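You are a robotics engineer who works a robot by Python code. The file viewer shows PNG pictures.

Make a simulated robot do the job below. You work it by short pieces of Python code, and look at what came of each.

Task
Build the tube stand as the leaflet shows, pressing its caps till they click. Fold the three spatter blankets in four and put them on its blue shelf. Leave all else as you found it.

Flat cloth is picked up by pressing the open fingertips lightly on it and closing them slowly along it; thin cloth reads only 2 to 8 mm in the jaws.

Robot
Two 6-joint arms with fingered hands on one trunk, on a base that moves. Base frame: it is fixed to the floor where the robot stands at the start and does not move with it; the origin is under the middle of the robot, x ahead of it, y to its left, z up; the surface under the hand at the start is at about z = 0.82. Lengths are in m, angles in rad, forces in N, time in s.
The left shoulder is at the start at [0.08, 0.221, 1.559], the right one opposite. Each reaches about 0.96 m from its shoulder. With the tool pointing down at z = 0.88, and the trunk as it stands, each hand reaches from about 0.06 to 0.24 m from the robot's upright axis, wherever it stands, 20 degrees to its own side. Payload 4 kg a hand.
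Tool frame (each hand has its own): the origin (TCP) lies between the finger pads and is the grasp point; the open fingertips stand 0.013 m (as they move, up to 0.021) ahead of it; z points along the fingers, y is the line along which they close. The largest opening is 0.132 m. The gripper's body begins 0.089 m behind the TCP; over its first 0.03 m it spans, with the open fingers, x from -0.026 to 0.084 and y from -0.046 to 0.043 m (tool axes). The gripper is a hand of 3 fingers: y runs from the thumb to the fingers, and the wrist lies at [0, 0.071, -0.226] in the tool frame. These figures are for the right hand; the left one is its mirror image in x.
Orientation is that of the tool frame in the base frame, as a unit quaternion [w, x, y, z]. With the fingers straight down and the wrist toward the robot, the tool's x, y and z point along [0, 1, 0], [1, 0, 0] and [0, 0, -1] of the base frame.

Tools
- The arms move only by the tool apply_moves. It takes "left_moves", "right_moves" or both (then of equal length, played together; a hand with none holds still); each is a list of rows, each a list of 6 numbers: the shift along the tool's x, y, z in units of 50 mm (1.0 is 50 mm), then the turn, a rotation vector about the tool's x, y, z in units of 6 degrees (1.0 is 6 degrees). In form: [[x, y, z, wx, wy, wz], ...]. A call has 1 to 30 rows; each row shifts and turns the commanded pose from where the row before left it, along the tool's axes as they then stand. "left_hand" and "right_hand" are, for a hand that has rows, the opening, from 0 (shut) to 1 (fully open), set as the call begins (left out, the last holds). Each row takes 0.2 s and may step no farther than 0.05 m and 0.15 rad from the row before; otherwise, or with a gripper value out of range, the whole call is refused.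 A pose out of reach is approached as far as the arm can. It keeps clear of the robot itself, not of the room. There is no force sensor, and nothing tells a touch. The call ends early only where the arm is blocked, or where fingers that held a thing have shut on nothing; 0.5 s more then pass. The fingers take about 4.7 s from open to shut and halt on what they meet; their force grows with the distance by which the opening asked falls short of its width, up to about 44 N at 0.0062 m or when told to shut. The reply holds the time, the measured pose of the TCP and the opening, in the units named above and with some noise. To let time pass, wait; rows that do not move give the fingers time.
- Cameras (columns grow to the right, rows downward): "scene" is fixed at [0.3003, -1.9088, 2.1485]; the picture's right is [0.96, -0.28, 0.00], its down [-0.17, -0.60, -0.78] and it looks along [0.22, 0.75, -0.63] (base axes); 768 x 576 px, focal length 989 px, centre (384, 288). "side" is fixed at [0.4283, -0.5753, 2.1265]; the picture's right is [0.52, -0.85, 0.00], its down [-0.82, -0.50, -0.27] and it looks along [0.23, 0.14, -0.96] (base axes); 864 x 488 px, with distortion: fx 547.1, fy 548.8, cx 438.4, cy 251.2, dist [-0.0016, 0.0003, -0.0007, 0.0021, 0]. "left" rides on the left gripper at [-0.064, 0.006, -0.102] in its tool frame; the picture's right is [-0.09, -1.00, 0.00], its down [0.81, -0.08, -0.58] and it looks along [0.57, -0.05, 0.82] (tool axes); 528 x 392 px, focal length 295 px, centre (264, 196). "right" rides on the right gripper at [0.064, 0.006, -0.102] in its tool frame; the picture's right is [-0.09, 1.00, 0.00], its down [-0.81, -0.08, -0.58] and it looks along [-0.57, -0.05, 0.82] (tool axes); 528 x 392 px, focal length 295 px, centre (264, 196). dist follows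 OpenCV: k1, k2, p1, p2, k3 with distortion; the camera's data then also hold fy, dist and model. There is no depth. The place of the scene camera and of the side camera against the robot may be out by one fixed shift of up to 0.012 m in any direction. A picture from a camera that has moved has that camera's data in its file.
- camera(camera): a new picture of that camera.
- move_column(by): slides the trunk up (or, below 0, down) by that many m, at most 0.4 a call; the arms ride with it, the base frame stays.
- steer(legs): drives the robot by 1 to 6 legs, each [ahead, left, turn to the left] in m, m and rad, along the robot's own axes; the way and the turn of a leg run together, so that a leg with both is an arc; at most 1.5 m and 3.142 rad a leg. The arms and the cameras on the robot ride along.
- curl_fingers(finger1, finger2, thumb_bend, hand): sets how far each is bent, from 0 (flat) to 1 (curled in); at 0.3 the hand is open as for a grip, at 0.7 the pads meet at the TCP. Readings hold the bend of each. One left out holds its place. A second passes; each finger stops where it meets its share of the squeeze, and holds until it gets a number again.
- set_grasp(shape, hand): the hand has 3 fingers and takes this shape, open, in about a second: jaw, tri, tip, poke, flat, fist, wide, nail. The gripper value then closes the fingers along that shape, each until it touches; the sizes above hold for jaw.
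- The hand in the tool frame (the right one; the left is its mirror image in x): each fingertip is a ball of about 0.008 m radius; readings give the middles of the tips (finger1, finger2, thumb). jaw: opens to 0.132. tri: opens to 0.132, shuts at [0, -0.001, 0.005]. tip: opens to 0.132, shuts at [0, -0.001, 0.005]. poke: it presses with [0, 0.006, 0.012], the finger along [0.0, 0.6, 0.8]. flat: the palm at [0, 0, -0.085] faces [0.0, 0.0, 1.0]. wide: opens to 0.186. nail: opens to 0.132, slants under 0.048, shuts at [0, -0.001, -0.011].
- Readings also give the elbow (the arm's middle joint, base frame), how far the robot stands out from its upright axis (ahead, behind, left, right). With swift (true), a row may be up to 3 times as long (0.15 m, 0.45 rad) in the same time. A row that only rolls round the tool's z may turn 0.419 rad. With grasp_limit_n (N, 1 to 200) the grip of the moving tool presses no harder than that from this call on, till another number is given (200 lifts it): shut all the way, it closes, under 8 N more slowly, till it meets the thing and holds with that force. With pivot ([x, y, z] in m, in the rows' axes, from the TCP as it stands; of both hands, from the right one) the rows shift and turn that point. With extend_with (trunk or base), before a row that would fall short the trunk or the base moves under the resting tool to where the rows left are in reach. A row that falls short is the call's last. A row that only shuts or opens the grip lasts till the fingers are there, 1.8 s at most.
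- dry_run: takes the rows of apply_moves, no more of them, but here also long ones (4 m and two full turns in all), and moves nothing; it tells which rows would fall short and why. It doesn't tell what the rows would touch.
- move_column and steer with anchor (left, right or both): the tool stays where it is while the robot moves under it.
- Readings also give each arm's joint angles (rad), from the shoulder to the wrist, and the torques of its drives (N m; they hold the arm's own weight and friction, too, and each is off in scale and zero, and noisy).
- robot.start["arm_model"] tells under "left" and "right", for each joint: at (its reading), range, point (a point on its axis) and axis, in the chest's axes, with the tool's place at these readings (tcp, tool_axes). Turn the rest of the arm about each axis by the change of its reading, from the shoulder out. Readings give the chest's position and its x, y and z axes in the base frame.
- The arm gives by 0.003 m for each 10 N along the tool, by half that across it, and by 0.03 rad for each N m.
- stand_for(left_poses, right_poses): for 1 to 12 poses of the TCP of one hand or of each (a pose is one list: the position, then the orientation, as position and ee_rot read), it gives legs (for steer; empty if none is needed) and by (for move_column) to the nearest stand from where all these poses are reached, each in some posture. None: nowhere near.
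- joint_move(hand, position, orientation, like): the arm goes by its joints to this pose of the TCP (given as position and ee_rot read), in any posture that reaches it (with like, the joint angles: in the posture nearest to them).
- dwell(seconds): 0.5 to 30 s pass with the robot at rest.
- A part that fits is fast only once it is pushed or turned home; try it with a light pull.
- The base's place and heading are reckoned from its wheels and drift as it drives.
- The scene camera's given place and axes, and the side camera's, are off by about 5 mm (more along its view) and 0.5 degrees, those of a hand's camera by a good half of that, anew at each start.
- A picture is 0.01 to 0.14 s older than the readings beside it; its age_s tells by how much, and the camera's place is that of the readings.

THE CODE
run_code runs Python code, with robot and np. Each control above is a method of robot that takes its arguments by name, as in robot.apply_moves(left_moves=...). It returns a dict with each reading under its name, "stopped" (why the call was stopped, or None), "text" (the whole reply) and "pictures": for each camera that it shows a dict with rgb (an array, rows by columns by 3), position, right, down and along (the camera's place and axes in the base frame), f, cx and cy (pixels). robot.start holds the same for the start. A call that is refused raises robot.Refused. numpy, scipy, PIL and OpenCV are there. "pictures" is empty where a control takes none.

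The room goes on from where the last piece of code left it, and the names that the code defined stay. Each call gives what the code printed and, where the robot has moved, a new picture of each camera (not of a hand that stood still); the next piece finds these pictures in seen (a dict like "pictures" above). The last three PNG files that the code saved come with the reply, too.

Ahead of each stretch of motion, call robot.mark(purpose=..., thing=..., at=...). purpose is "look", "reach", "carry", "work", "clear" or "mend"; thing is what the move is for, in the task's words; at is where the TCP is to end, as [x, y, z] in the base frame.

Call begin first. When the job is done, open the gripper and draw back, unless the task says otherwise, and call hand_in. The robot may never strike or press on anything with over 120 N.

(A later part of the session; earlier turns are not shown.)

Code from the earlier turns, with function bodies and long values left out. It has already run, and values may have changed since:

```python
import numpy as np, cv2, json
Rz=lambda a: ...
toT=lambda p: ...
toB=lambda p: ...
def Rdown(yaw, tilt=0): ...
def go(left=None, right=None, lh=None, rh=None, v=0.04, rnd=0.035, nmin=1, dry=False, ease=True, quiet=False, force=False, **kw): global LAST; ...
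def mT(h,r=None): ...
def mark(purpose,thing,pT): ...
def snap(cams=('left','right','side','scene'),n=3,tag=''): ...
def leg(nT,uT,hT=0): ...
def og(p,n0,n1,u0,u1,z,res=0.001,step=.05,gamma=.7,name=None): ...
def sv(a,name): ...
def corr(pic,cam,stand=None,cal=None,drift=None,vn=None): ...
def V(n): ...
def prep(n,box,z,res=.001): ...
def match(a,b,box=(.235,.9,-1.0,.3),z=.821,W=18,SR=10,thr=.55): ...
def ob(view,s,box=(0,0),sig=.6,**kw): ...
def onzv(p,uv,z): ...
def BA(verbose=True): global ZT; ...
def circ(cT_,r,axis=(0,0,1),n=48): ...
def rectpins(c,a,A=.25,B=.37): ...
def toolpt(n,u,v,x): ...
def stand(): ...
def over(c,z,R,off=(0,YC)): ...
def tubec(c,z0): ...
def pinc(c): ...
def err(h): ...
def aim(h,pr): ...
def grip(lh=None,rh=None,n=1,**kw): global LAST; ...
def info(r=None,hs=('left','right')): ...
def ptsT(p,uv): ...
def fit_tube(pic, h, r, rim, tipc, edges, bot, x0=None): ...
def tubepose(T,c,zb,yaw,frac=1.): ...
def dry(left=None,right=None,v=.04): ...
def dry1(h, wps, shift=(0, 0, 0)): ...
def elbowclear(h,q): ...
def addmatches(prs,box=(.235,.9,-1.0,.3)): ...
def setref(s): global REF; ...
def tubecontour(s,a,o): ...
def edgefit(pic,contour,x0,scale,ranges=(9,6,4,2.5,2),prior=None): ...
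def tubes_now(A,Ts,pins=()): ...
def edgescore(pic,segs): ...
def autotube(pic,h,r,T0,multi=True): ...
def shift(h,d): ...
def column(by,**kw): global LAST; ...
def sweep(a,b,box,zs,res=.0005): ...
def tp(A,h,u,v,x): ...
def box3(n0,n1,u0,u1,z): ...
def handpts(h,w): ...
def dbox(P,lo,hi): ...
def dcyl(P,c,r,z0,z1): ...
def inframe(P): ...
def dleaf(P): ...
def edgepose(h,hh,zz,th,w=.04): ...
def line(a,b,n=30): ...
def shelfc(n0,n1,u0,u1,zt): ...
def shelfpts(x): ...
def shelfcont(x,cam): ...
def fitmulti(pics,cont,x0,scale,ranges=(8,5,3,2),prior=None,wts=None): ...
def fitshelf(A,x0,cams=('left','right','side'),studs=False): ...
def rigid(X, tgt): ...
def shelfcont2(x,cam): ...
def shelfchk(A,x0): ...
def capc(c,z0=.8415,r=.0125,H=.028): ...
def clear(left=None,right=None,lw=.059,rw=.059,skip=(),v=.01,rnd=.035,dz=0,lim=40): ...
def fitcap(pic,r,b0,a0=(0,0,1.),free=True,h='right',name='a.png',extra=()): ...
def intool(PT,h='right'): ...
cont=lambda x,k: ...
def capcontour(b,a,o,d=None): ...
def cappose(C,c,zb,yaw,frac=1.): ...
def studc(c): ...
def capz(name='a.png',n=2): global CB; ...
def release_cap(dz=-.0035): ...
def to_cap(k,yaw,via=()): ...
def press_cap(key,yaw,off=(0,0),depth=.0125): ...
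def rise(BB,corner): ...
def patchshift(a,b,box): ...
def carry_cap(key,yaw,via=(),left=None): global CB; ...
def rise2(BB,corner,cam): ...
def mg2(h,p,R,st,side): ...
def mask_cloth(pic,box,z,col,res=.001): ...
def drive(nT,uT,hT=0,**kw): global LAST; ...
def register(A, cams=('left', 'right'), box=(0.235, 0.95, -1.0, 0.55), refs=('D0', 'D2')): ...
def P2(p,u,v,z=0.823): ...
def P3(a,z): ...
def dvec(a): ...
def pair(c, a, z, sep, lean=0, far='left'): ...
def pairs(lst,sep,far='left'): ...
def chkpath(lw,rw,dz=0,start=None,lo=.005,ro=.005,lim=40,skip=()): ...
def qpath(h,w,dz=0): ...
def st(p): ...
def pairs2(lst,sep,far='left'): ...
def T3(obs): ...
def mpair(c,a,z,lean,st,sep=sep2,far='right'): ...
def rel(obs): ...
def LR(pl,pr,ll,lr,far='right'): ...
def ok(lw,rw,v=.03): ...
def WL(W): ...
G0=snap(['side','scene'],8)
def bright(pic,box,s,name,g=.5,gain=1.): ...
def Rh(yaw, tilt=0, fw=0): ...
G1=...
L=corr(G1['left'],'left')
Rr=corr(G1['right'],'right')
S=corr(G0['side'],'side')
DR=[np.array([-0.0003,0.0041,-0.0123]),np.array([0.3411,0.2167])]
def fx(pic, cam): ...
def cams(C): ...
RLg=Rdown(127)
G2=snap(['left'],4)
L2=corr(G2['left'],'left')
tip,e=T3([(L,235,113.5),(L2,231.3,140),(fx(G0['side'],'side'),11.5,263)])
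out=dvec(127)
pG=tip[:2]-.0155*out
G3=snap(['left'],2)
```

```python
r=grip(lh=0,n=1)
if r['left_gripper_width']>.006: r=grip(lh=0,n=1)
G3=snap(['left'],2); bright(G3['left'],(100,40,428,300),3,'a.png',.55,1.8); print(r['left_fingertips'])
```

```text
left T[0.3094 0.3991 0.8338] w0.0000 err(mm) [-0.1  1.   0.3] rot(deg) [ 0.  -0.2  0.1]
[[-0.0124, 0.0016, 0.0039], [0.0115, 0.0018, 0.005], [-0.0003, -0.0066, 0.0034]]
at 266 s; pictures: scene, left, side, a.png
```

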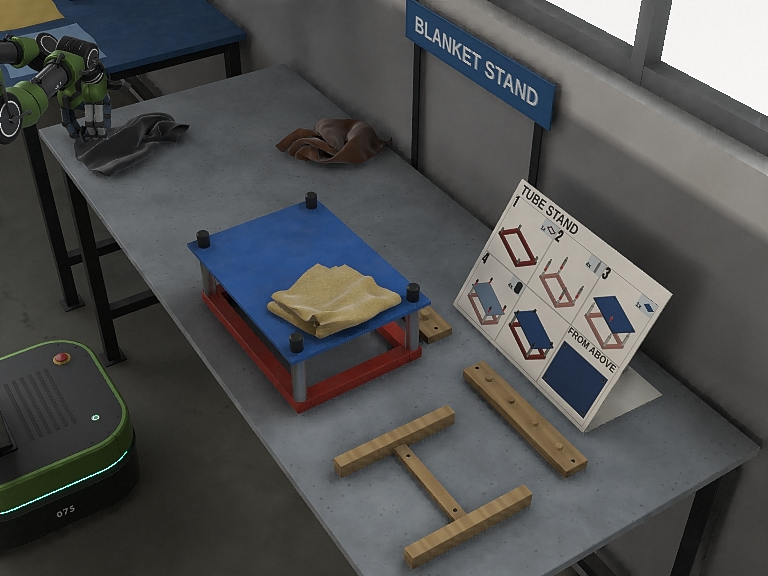

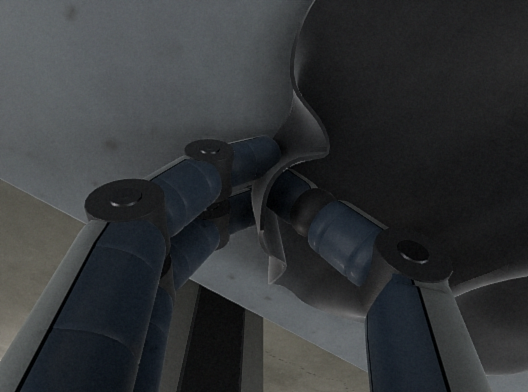

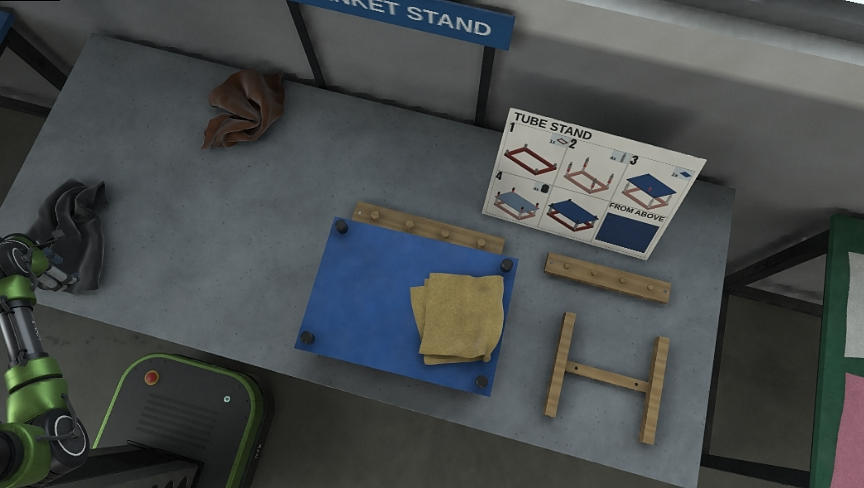

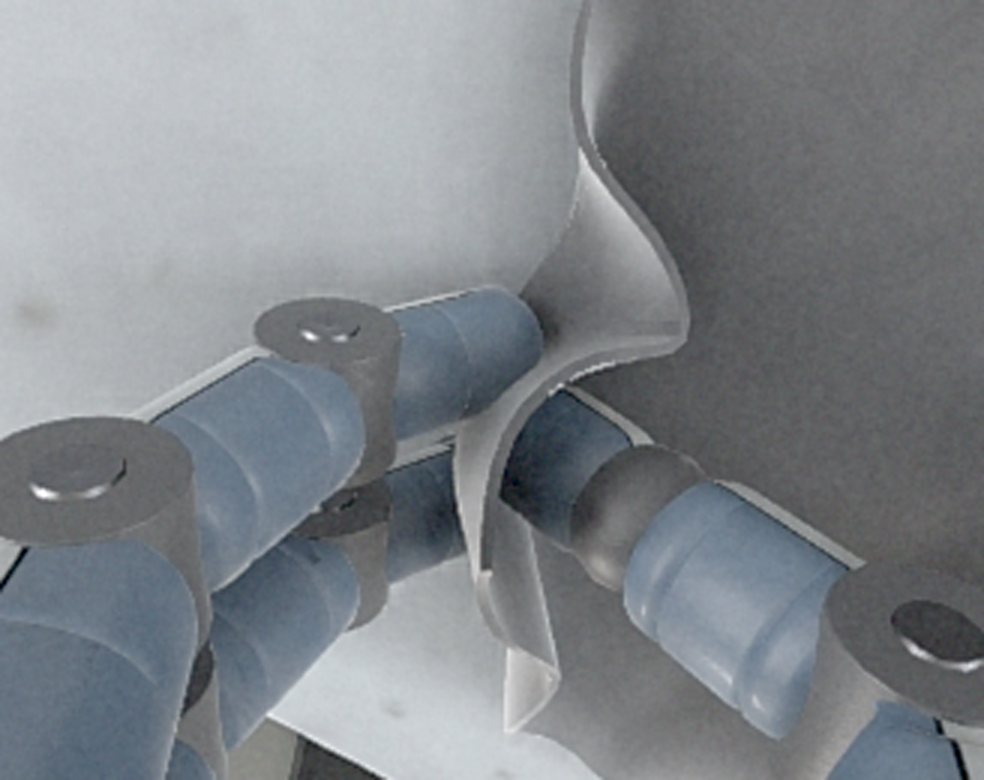

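```python
lw=[(np.array([.312,.405,.90]),RLg),(np.array([.32,.43,.99]),RLg),(np.array([.325,.46,1.05]),RLg)]
clear(lw,None,.005)
r=go(left=lw,v=.03)
G4=snap(['left','right','side','scene'],4)
bright(G4['right'],(0,0,528,392),2,'b.png',.6,1.2); bright(G4['scene'],(30,50,210,200),5,'c.png',.6,1.5); bright(G4['left'],(0,0,528,392),2,'a.png',.55,1.8);
```

```text
left margin 0.26 jump 0.04 elbow 0.138 {'table': (3.5, 0.0, 9.0)}
left rows 9 margin 0.26 jump 0.1 q [ 0.54 -0.17  2.04  0.71 -1.74  1.84]
left T[0.3243 0.4614 1.0494] w0.0000 err(mm) [-0.7  1.4 -0.6] rot(deg) [ 0.  -0.1  0.1]
at 268 s; pictures: scene, left, side, b.png, c.png, a.png
```

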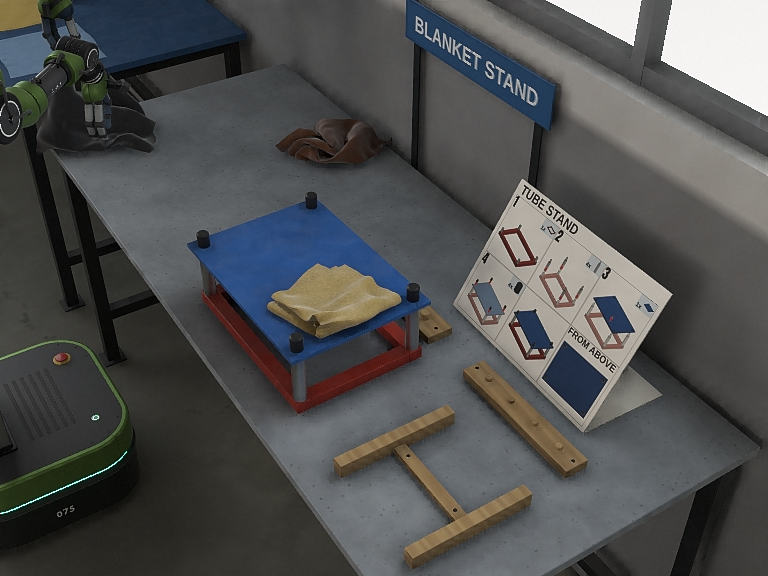

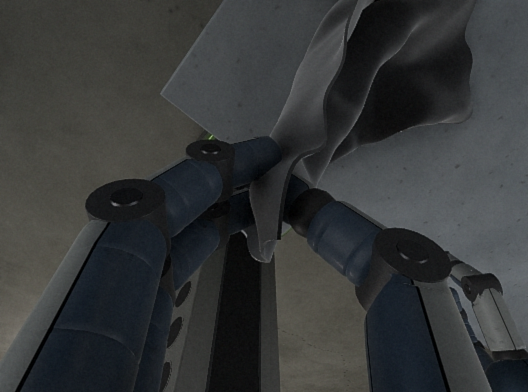

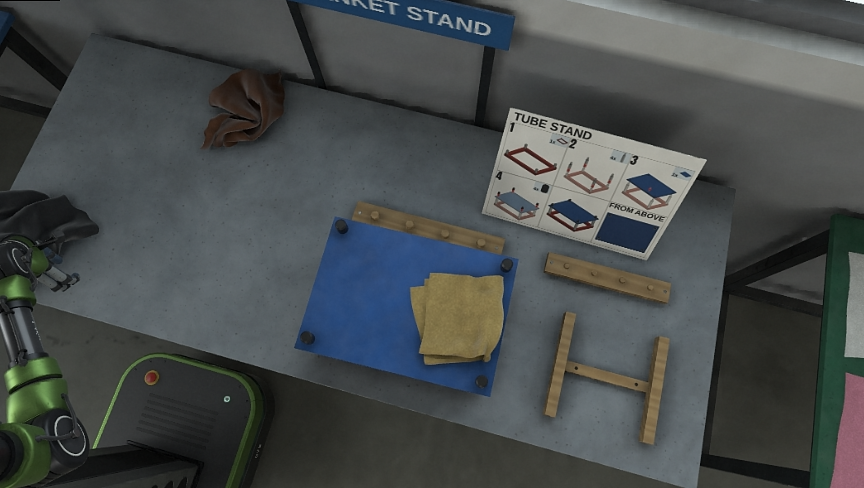

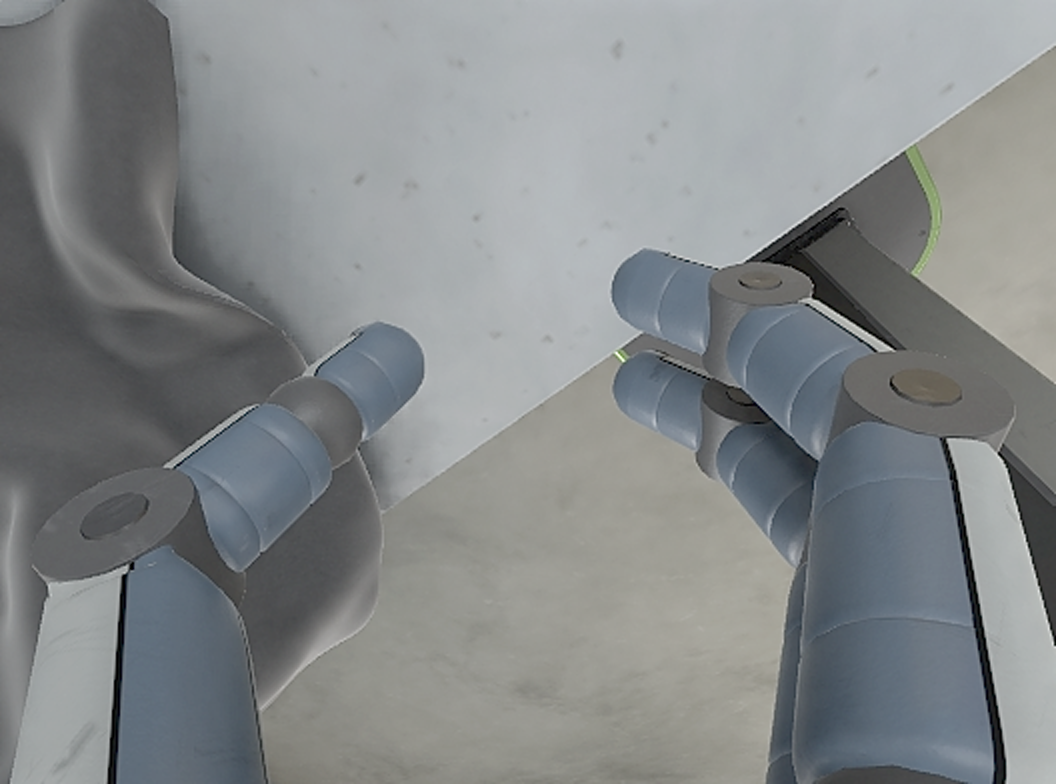

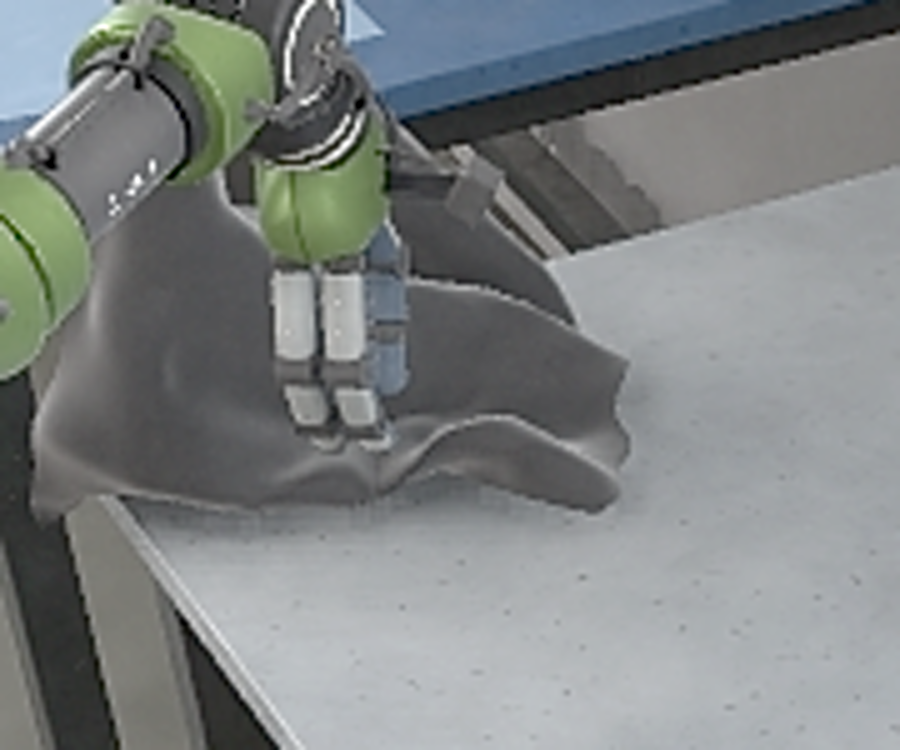

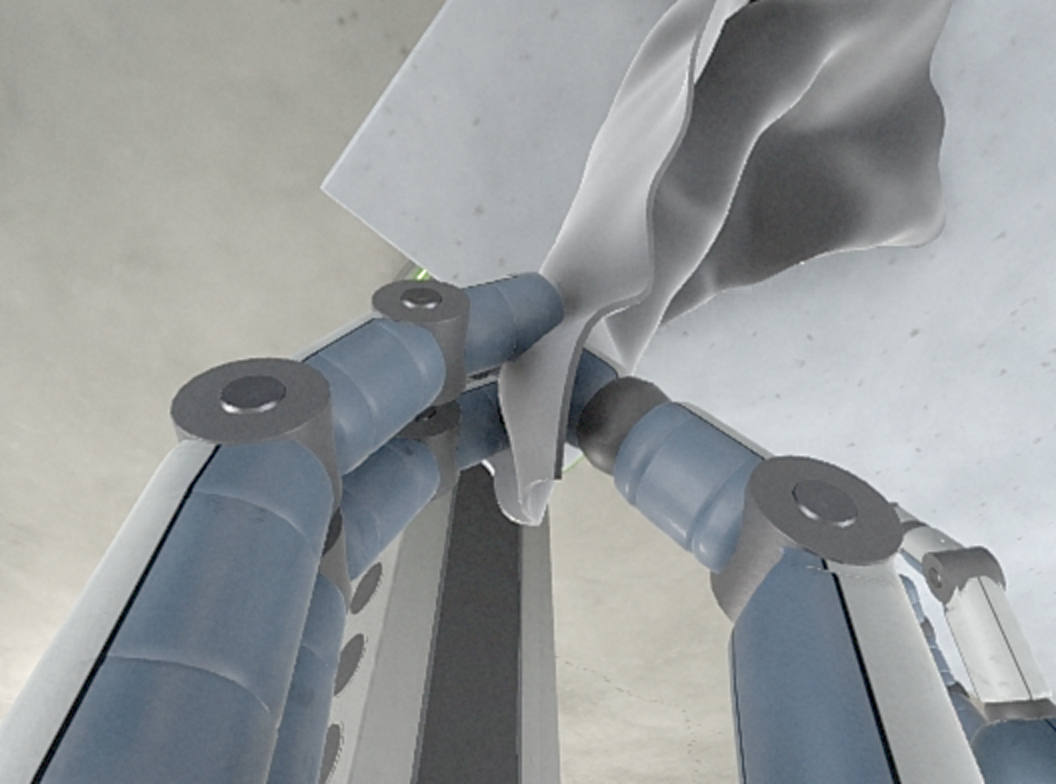

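```python
st_=stand(); print(np.round(st_,3))
for p in [(.42,.25,1.22),(.42,.25,1.3),(.45,.25,1.36),(.5,.25,1.36),(.5,.3,1.3)]:
    print(p,[ '%d/%d:%.2f'%(yaw,fw,mg2('left',p,Rh(yaw,0,fw),st_,1)) for yaw in(110,127,140) for fw in(0,20,40)])
```

```text
[-0.055  0.128  0.019  1.586]
(0.42, 0.25, 1.22) ['110/0:0.07', '110/20:0.20', '110/40:0.12', '127/0:0.18', '127/20:0.16', '127/40:0.11', '140/0:0.22', '140/20:0.15', '140/40:0.12']
(0.42, 0.25, 1.3) ['110/0:-0.11', '110/20:0.10', '110/40:-0.02', '127/0:-0.03', '127/20:0.06', '127/40:-0.04', '140/0:0.01', '140/20:0.04', '140/40:-0.04']
(0.45, 0.25, 1.36) ['110/0:-0.19', '110/20:-0.01', '110/40:-0.01', '127/0:-0.14', '127/20:0.11', '127/40:-0.03', '140/0:-0.11', '140/20:0.09', '140/40:-0.04']
(0.5, 0.25, 1.36) ['110/0:-0.13', '110/20:0.06', '110/40:0.14', '127/0:-0.06', '127/20:0.18', '127/40:0.11', '140/0:-0.02', '140/20:0.24', '140/40:0.10']
(0.5, 0.3, 1.3) ['110/0:-0.07', '110/20:0.15', '110/40:0.19', '127/0:0.02', '127/20:0.29', '127/40:0.17', '140/0:0.08', '140/20:0.26', '140/40:0.15']
at 268 s; pictures: none, as the robot has not moved
```

```python
lw=[(np.array([.37,.42,1.15]),Rh(127,0,6)),(np.array([.44,.32,1.27]),Rh(127,0,17)),(np.array([.48,.17,1.31]),Rh(127,0,22))]
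rw=[(np.array([.33,.07,.98]),Rdown(-125,-10)),(np.array([.38,-.04,1.02]),Rdown(-130,-30)),(np.array([.41,-.08,1.04]),Rdown(-132,-45))]
clear(lw,rw,.005,.04); qpath('right',rw); qpath('left',lw)
if ok(lw,rw,v=.04):
    mark('work','gray spatter blanket',lw[-1][0])
    r=go(lw,rw,v=.04)
    G5=snap(['left','right','side','scene'],4)
    bright(G5['right'],(0,0,528,392),2,'b.png',.6,1.2); bright(G5['scene'],(100,0,300,200),5,'c.png',.6,1.5); bright(G5['left'],(0,0,528,392),2,'a.png',.55,1.8);
```

```text
left margin 0.18 jump 0.03 elbow 0.167 {}
right margin 0.15 jump 0.05 elbow 0.116 {}
hand-hand 176
   right [0.33 0.07 0.98] [-0.26 -0.34  1.93  0.63 -0.95  2.26] m 0.63 ec 0.16
   right [ 0.38 -0.04  1.02] [ 0.35 -0.33  1.89  1.2  -1.23  1.7 ] m 0.67 ec 0.12
   right [ 0.41 -0.08  1.04] [ 0.56 -0.24  1.73  1.5  -1.37  1.51] m 0.64 ec 0.14
   left [0.37 0.42 1.15] [ 0.39 -0.08  2.24  0.74 -1.79  2.09] m 0.21 ec 0.20
   left [0.44 0.32 1.27] [ 0.06  0.13  2.38  0.6  -1.75  2.4 ] m 0.18 ec 0.26
   left [0.48 0.17 1.31] [-0.37  0.29  2.27  0.26 -1.62  2.6 ] m 0.29 ec 0.29
dry: OK 13
left rows 13 margin 0.18 jump 0.12 q [-0.37  0.29  2.27  0.26 -1.62  2.6 ]
right rows 13 margin 0.2 jump 0.2 q [ 0.56 -0.24  1.73  1.5  -1.37  1.51]
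left T[0.4792 0.1702 1.3098] w0.0000 err(mm) [-0.8  0.2 -0.2] rot(deg) [-0.3  0.2  0.1]
right T[ 0.4105 -0.0792  1.04  ] w0.0395 err(mm) [0.5 0.8 0. ] rot(deg) [-0.1 -0.1 -0.1]
at 280 s; pictures: scene, right, left, side, b.png, c.png, a.png
```

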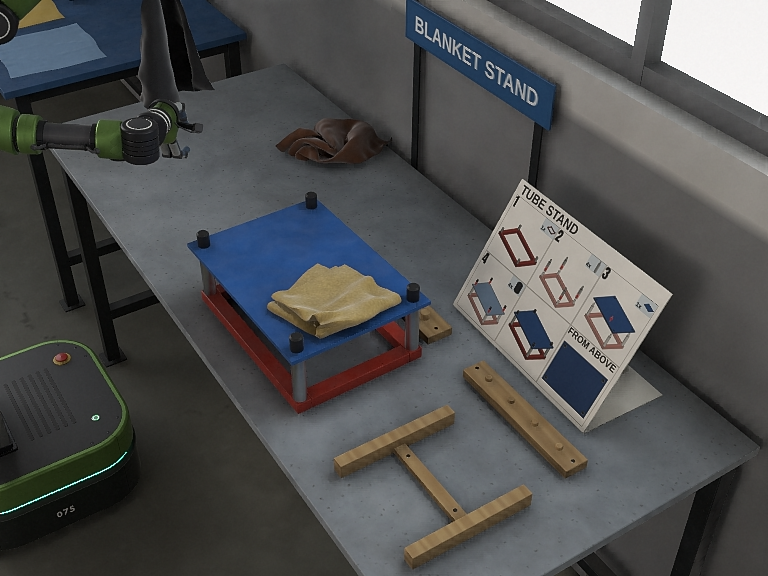

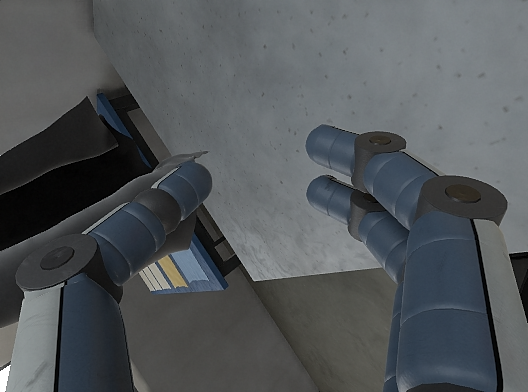

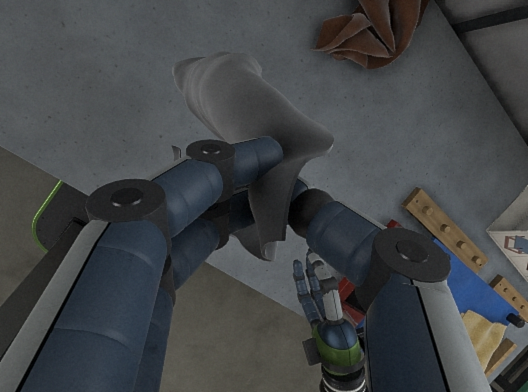

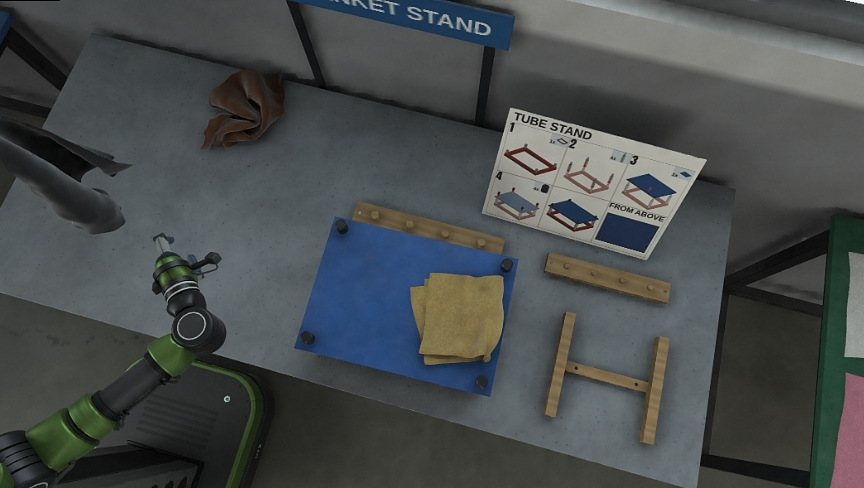

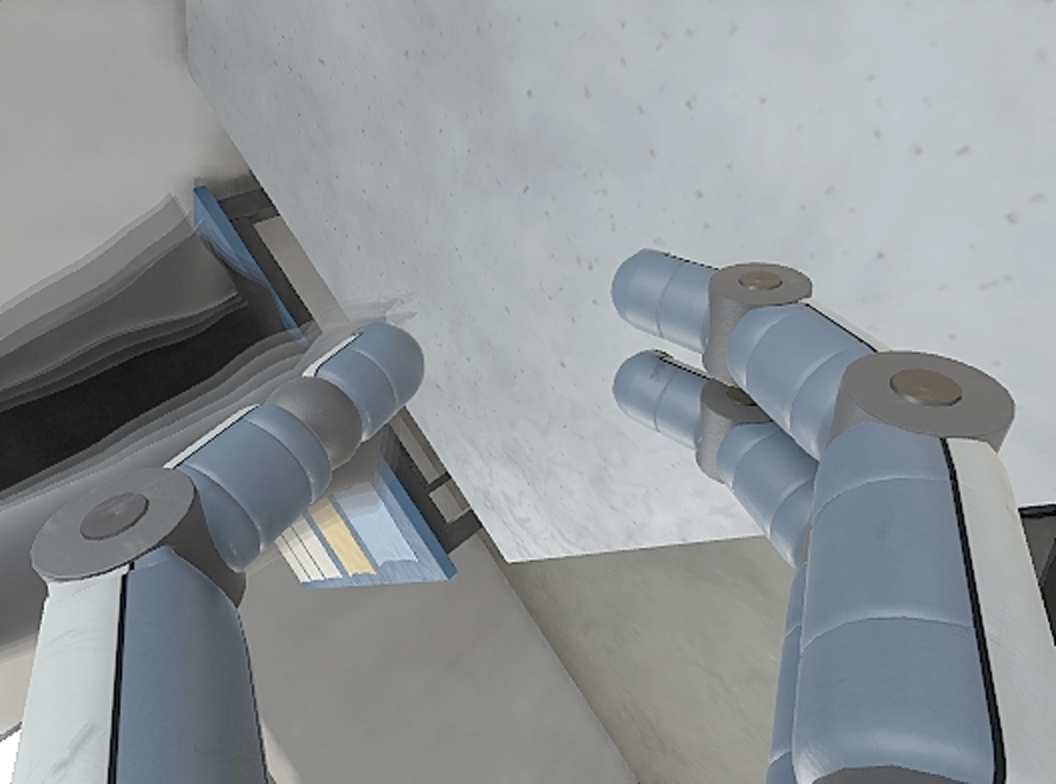

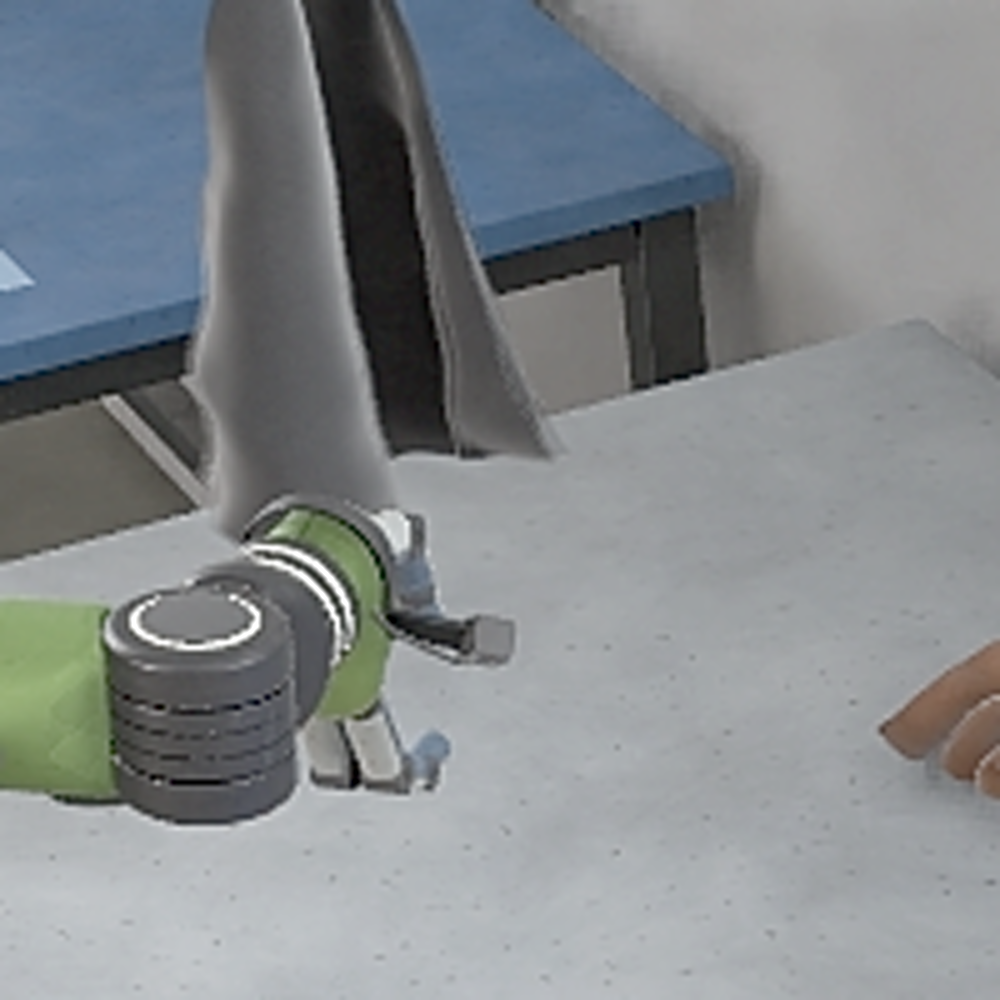

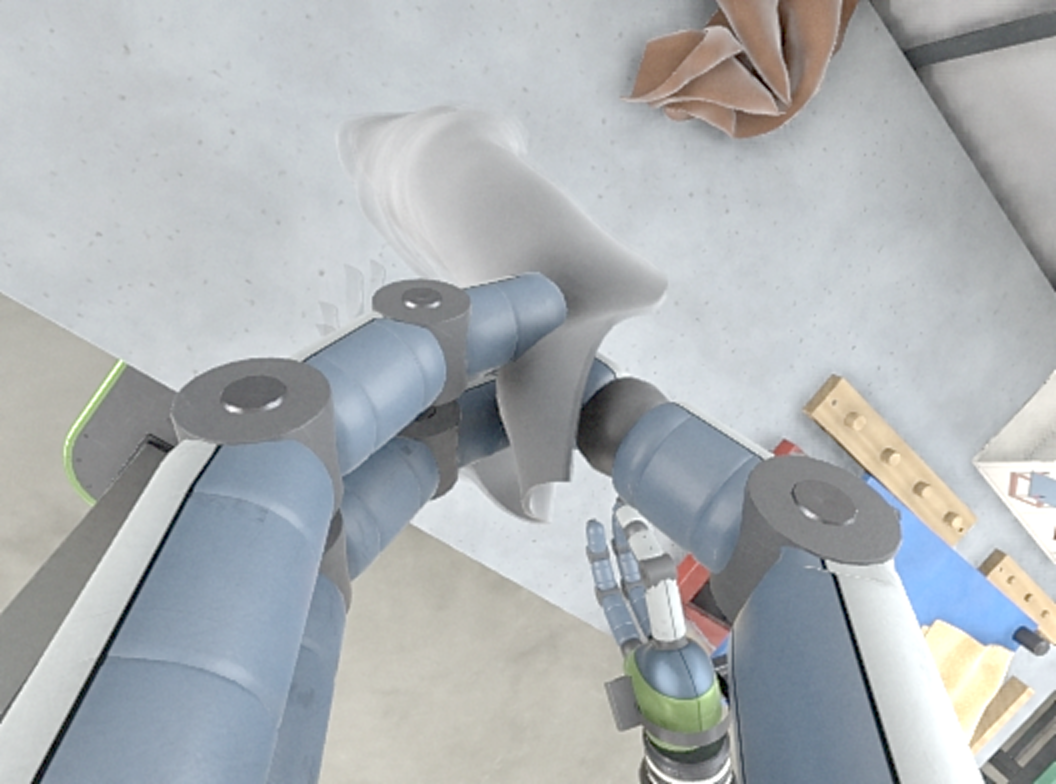

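```python
LAST=robot.dwell(seconds=3)
G5=snap(['left','right','side','scene'],3)
bright(G5['right'],(0,60,264,330),3.5,'b.png',.5,1.5); bright(G5['scene'],(120,0,240,140),7,'c.png',.55,1.8); bright(G5['side'],(0,100,160,250),6,'a.png',.5,1.8);
```

```text
at 284 s; pictures: scene, side, b.png, c.png, a.png
```

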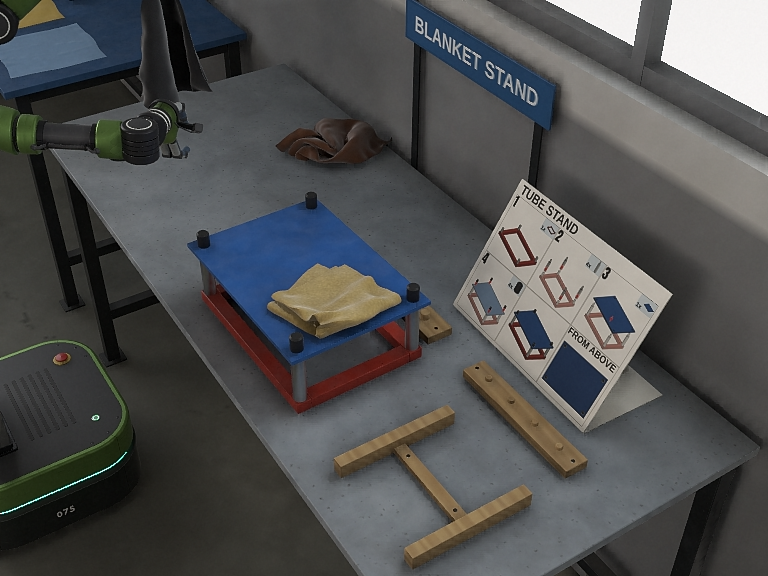

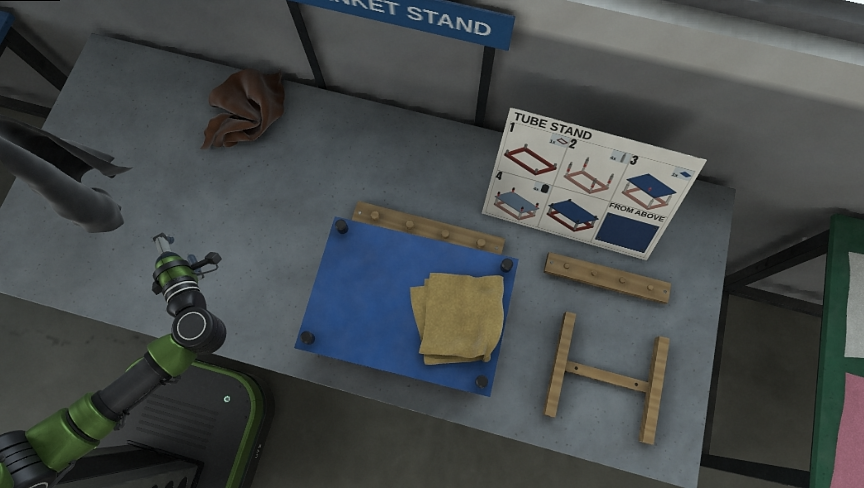

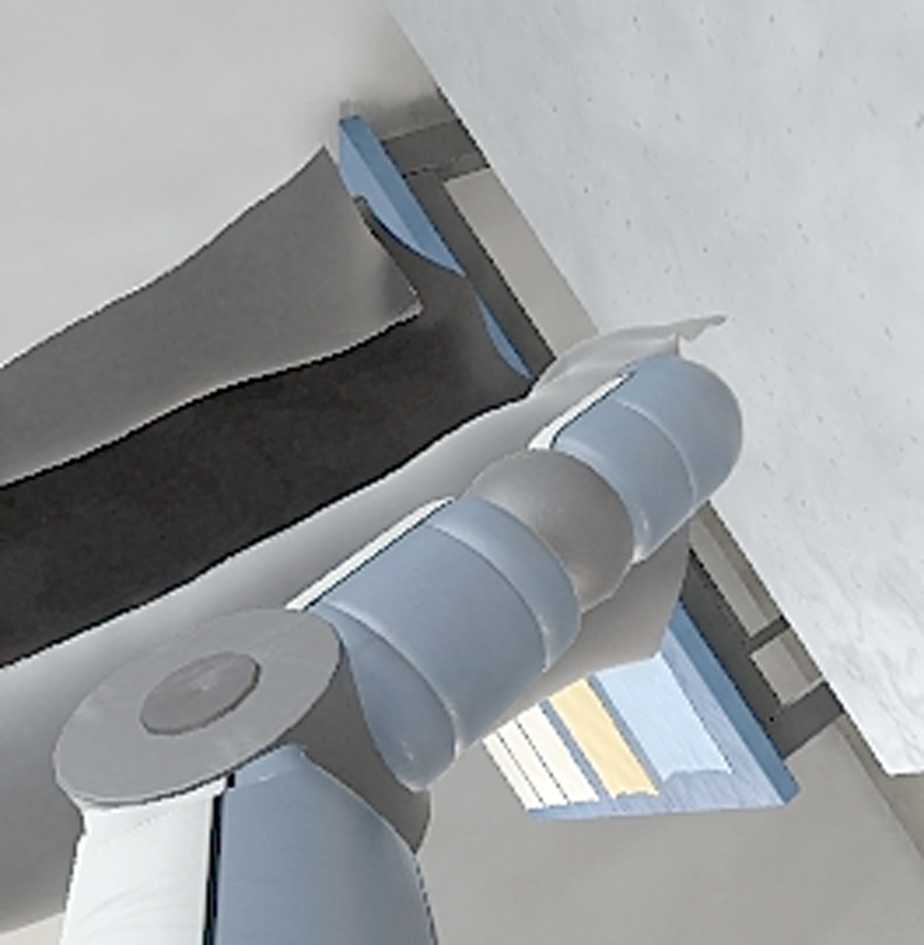

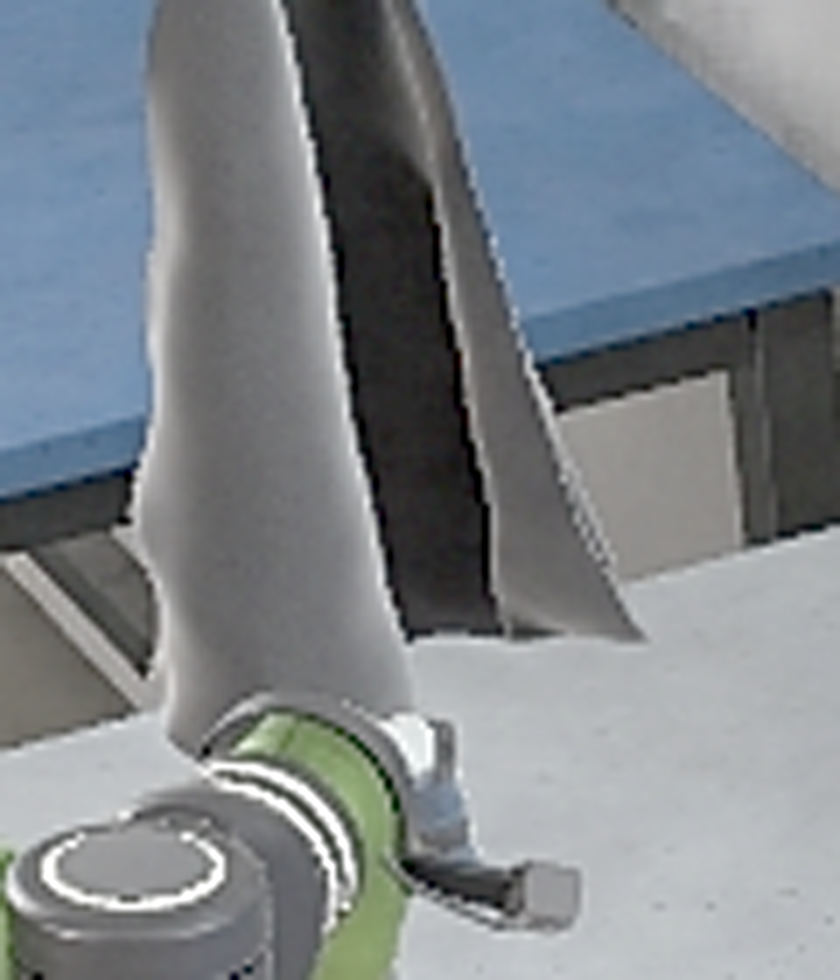

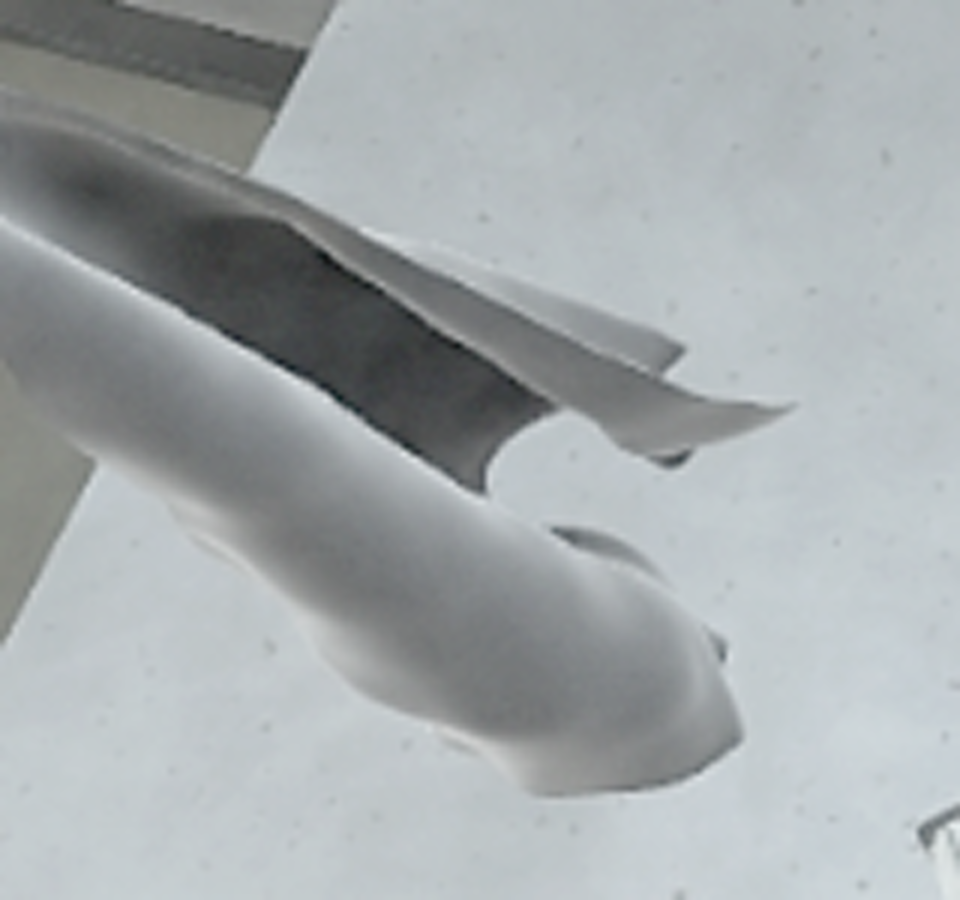

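```python
L,Rr,S,Sc=cams(G5); pL=mT('left')[0]
def TD(obs):
    p,e=T3(obs); return p,e,'dist %.3f'%np.linalg.norm(p-pL)
print('A tip',TD([(Rr,325/3.5,60+147/3.5),(S,796/6,100+405/6),(Sc,120+646/7,641/7)]))
print('B',TD([(Rr,420/3.5,60+310/3.5),(S,668/6,100+465/6),(Sc,120+505/7,635/7)]))
print('C',TD([(Rr,357/3.5,60+197/3.5),(S,686/6,100+348/6)]))
print('D bottom',TD([(Rr,725/3.5,60+319/3.5),(S,742/6,100+740/6)]),TD([(Rr,725/3.5,60+319/3.5),(S,725/6,100+655/6)]))
print('E',TD([(Rr,660/3.5,60+655/3.5),(S,535/6,100+795/6)]))
bright(G5['left'],(140,20,360,290),4,'a.png',.55,1.8);
```

```text
A tip (array([0.5603, 0.0974, 1.0319]), array([0.7, 0.5, 1.2]), 'dist 0.299')
B (array([0.5268, 0.1394, 1.0237]), array([1.2, 2.2, 2.6]), 'dist 0.292')
C (array([0.5754, 0.1581, 1.0148]), array([0.1, 0.1]), 'dist 0.311')
D bottom (array([0.4639, 0.1122, 0.9526]), array([13.5, 13.5]), 'dist 0.362') (array([0.486 , 0.1516, 0.9299]), array([1.4, 1.4]), 'dist 0.380')
E (array([0.3999, 0.1312, 1.0209]), array([0.7, 0.7]), 'dist 0.302')
at 284 s; pictures: a.png
```

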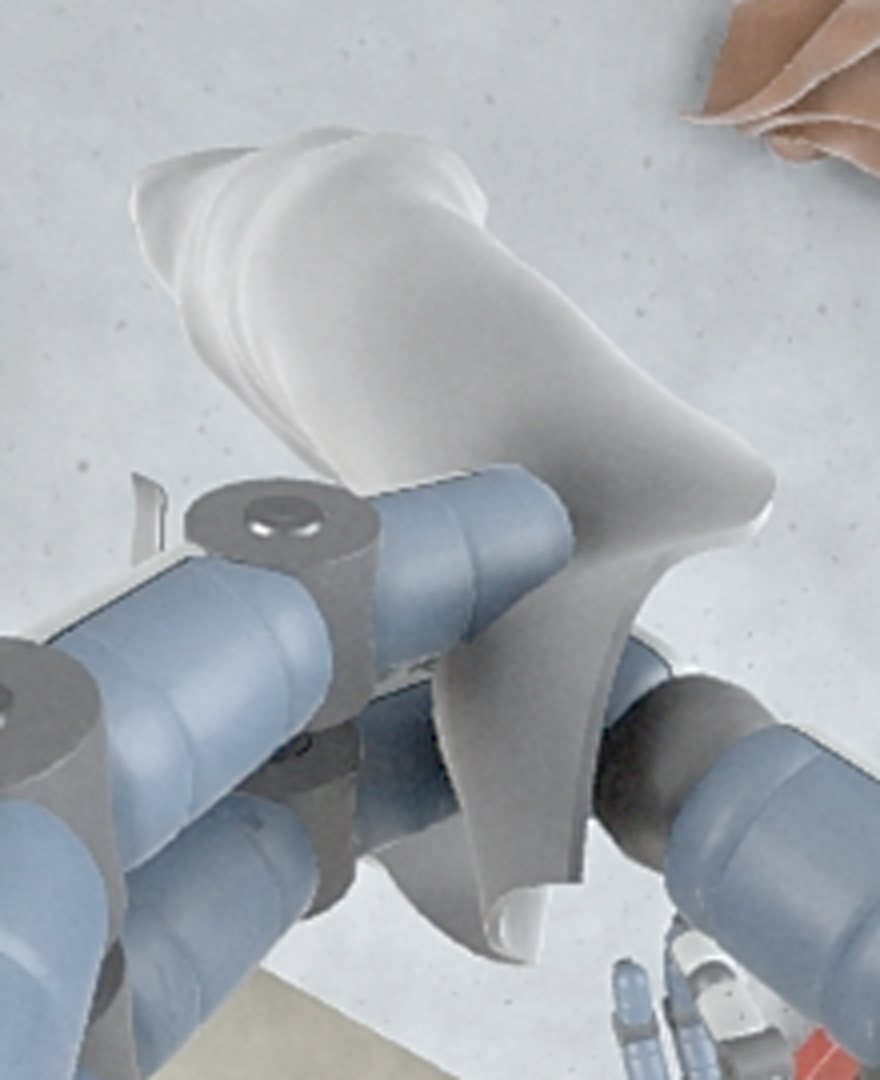

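```python
G5=snap(['right','side','scene'],10)
def stretch(pic,box,s,name,lo=0,hi=90,g=.7):
    import cv2
    x0,y0,x1,y1=box; a=pic['rgb'][y0:y1,x0:x1].astype(float)
    a=np.clip((a-lo)/(hi-lo),0,1)**g
    a=cv2.resize((a*255).astype(np.uint8),None,fx=s,fy=s,interpolation=cv2.INTER_CUBIC); sv(a,name)
stretch(G5['right'],(0,85,170,260),6,'b.png',0,100); stretch(G5['side'],(0,110,145,240),7,'a.png',0,100); stretch(G5['scene'],(150,0,225,110),9,'c.png',0,80)
```

```text
at 284 s; pictures: b.png, a.png, c.png
```

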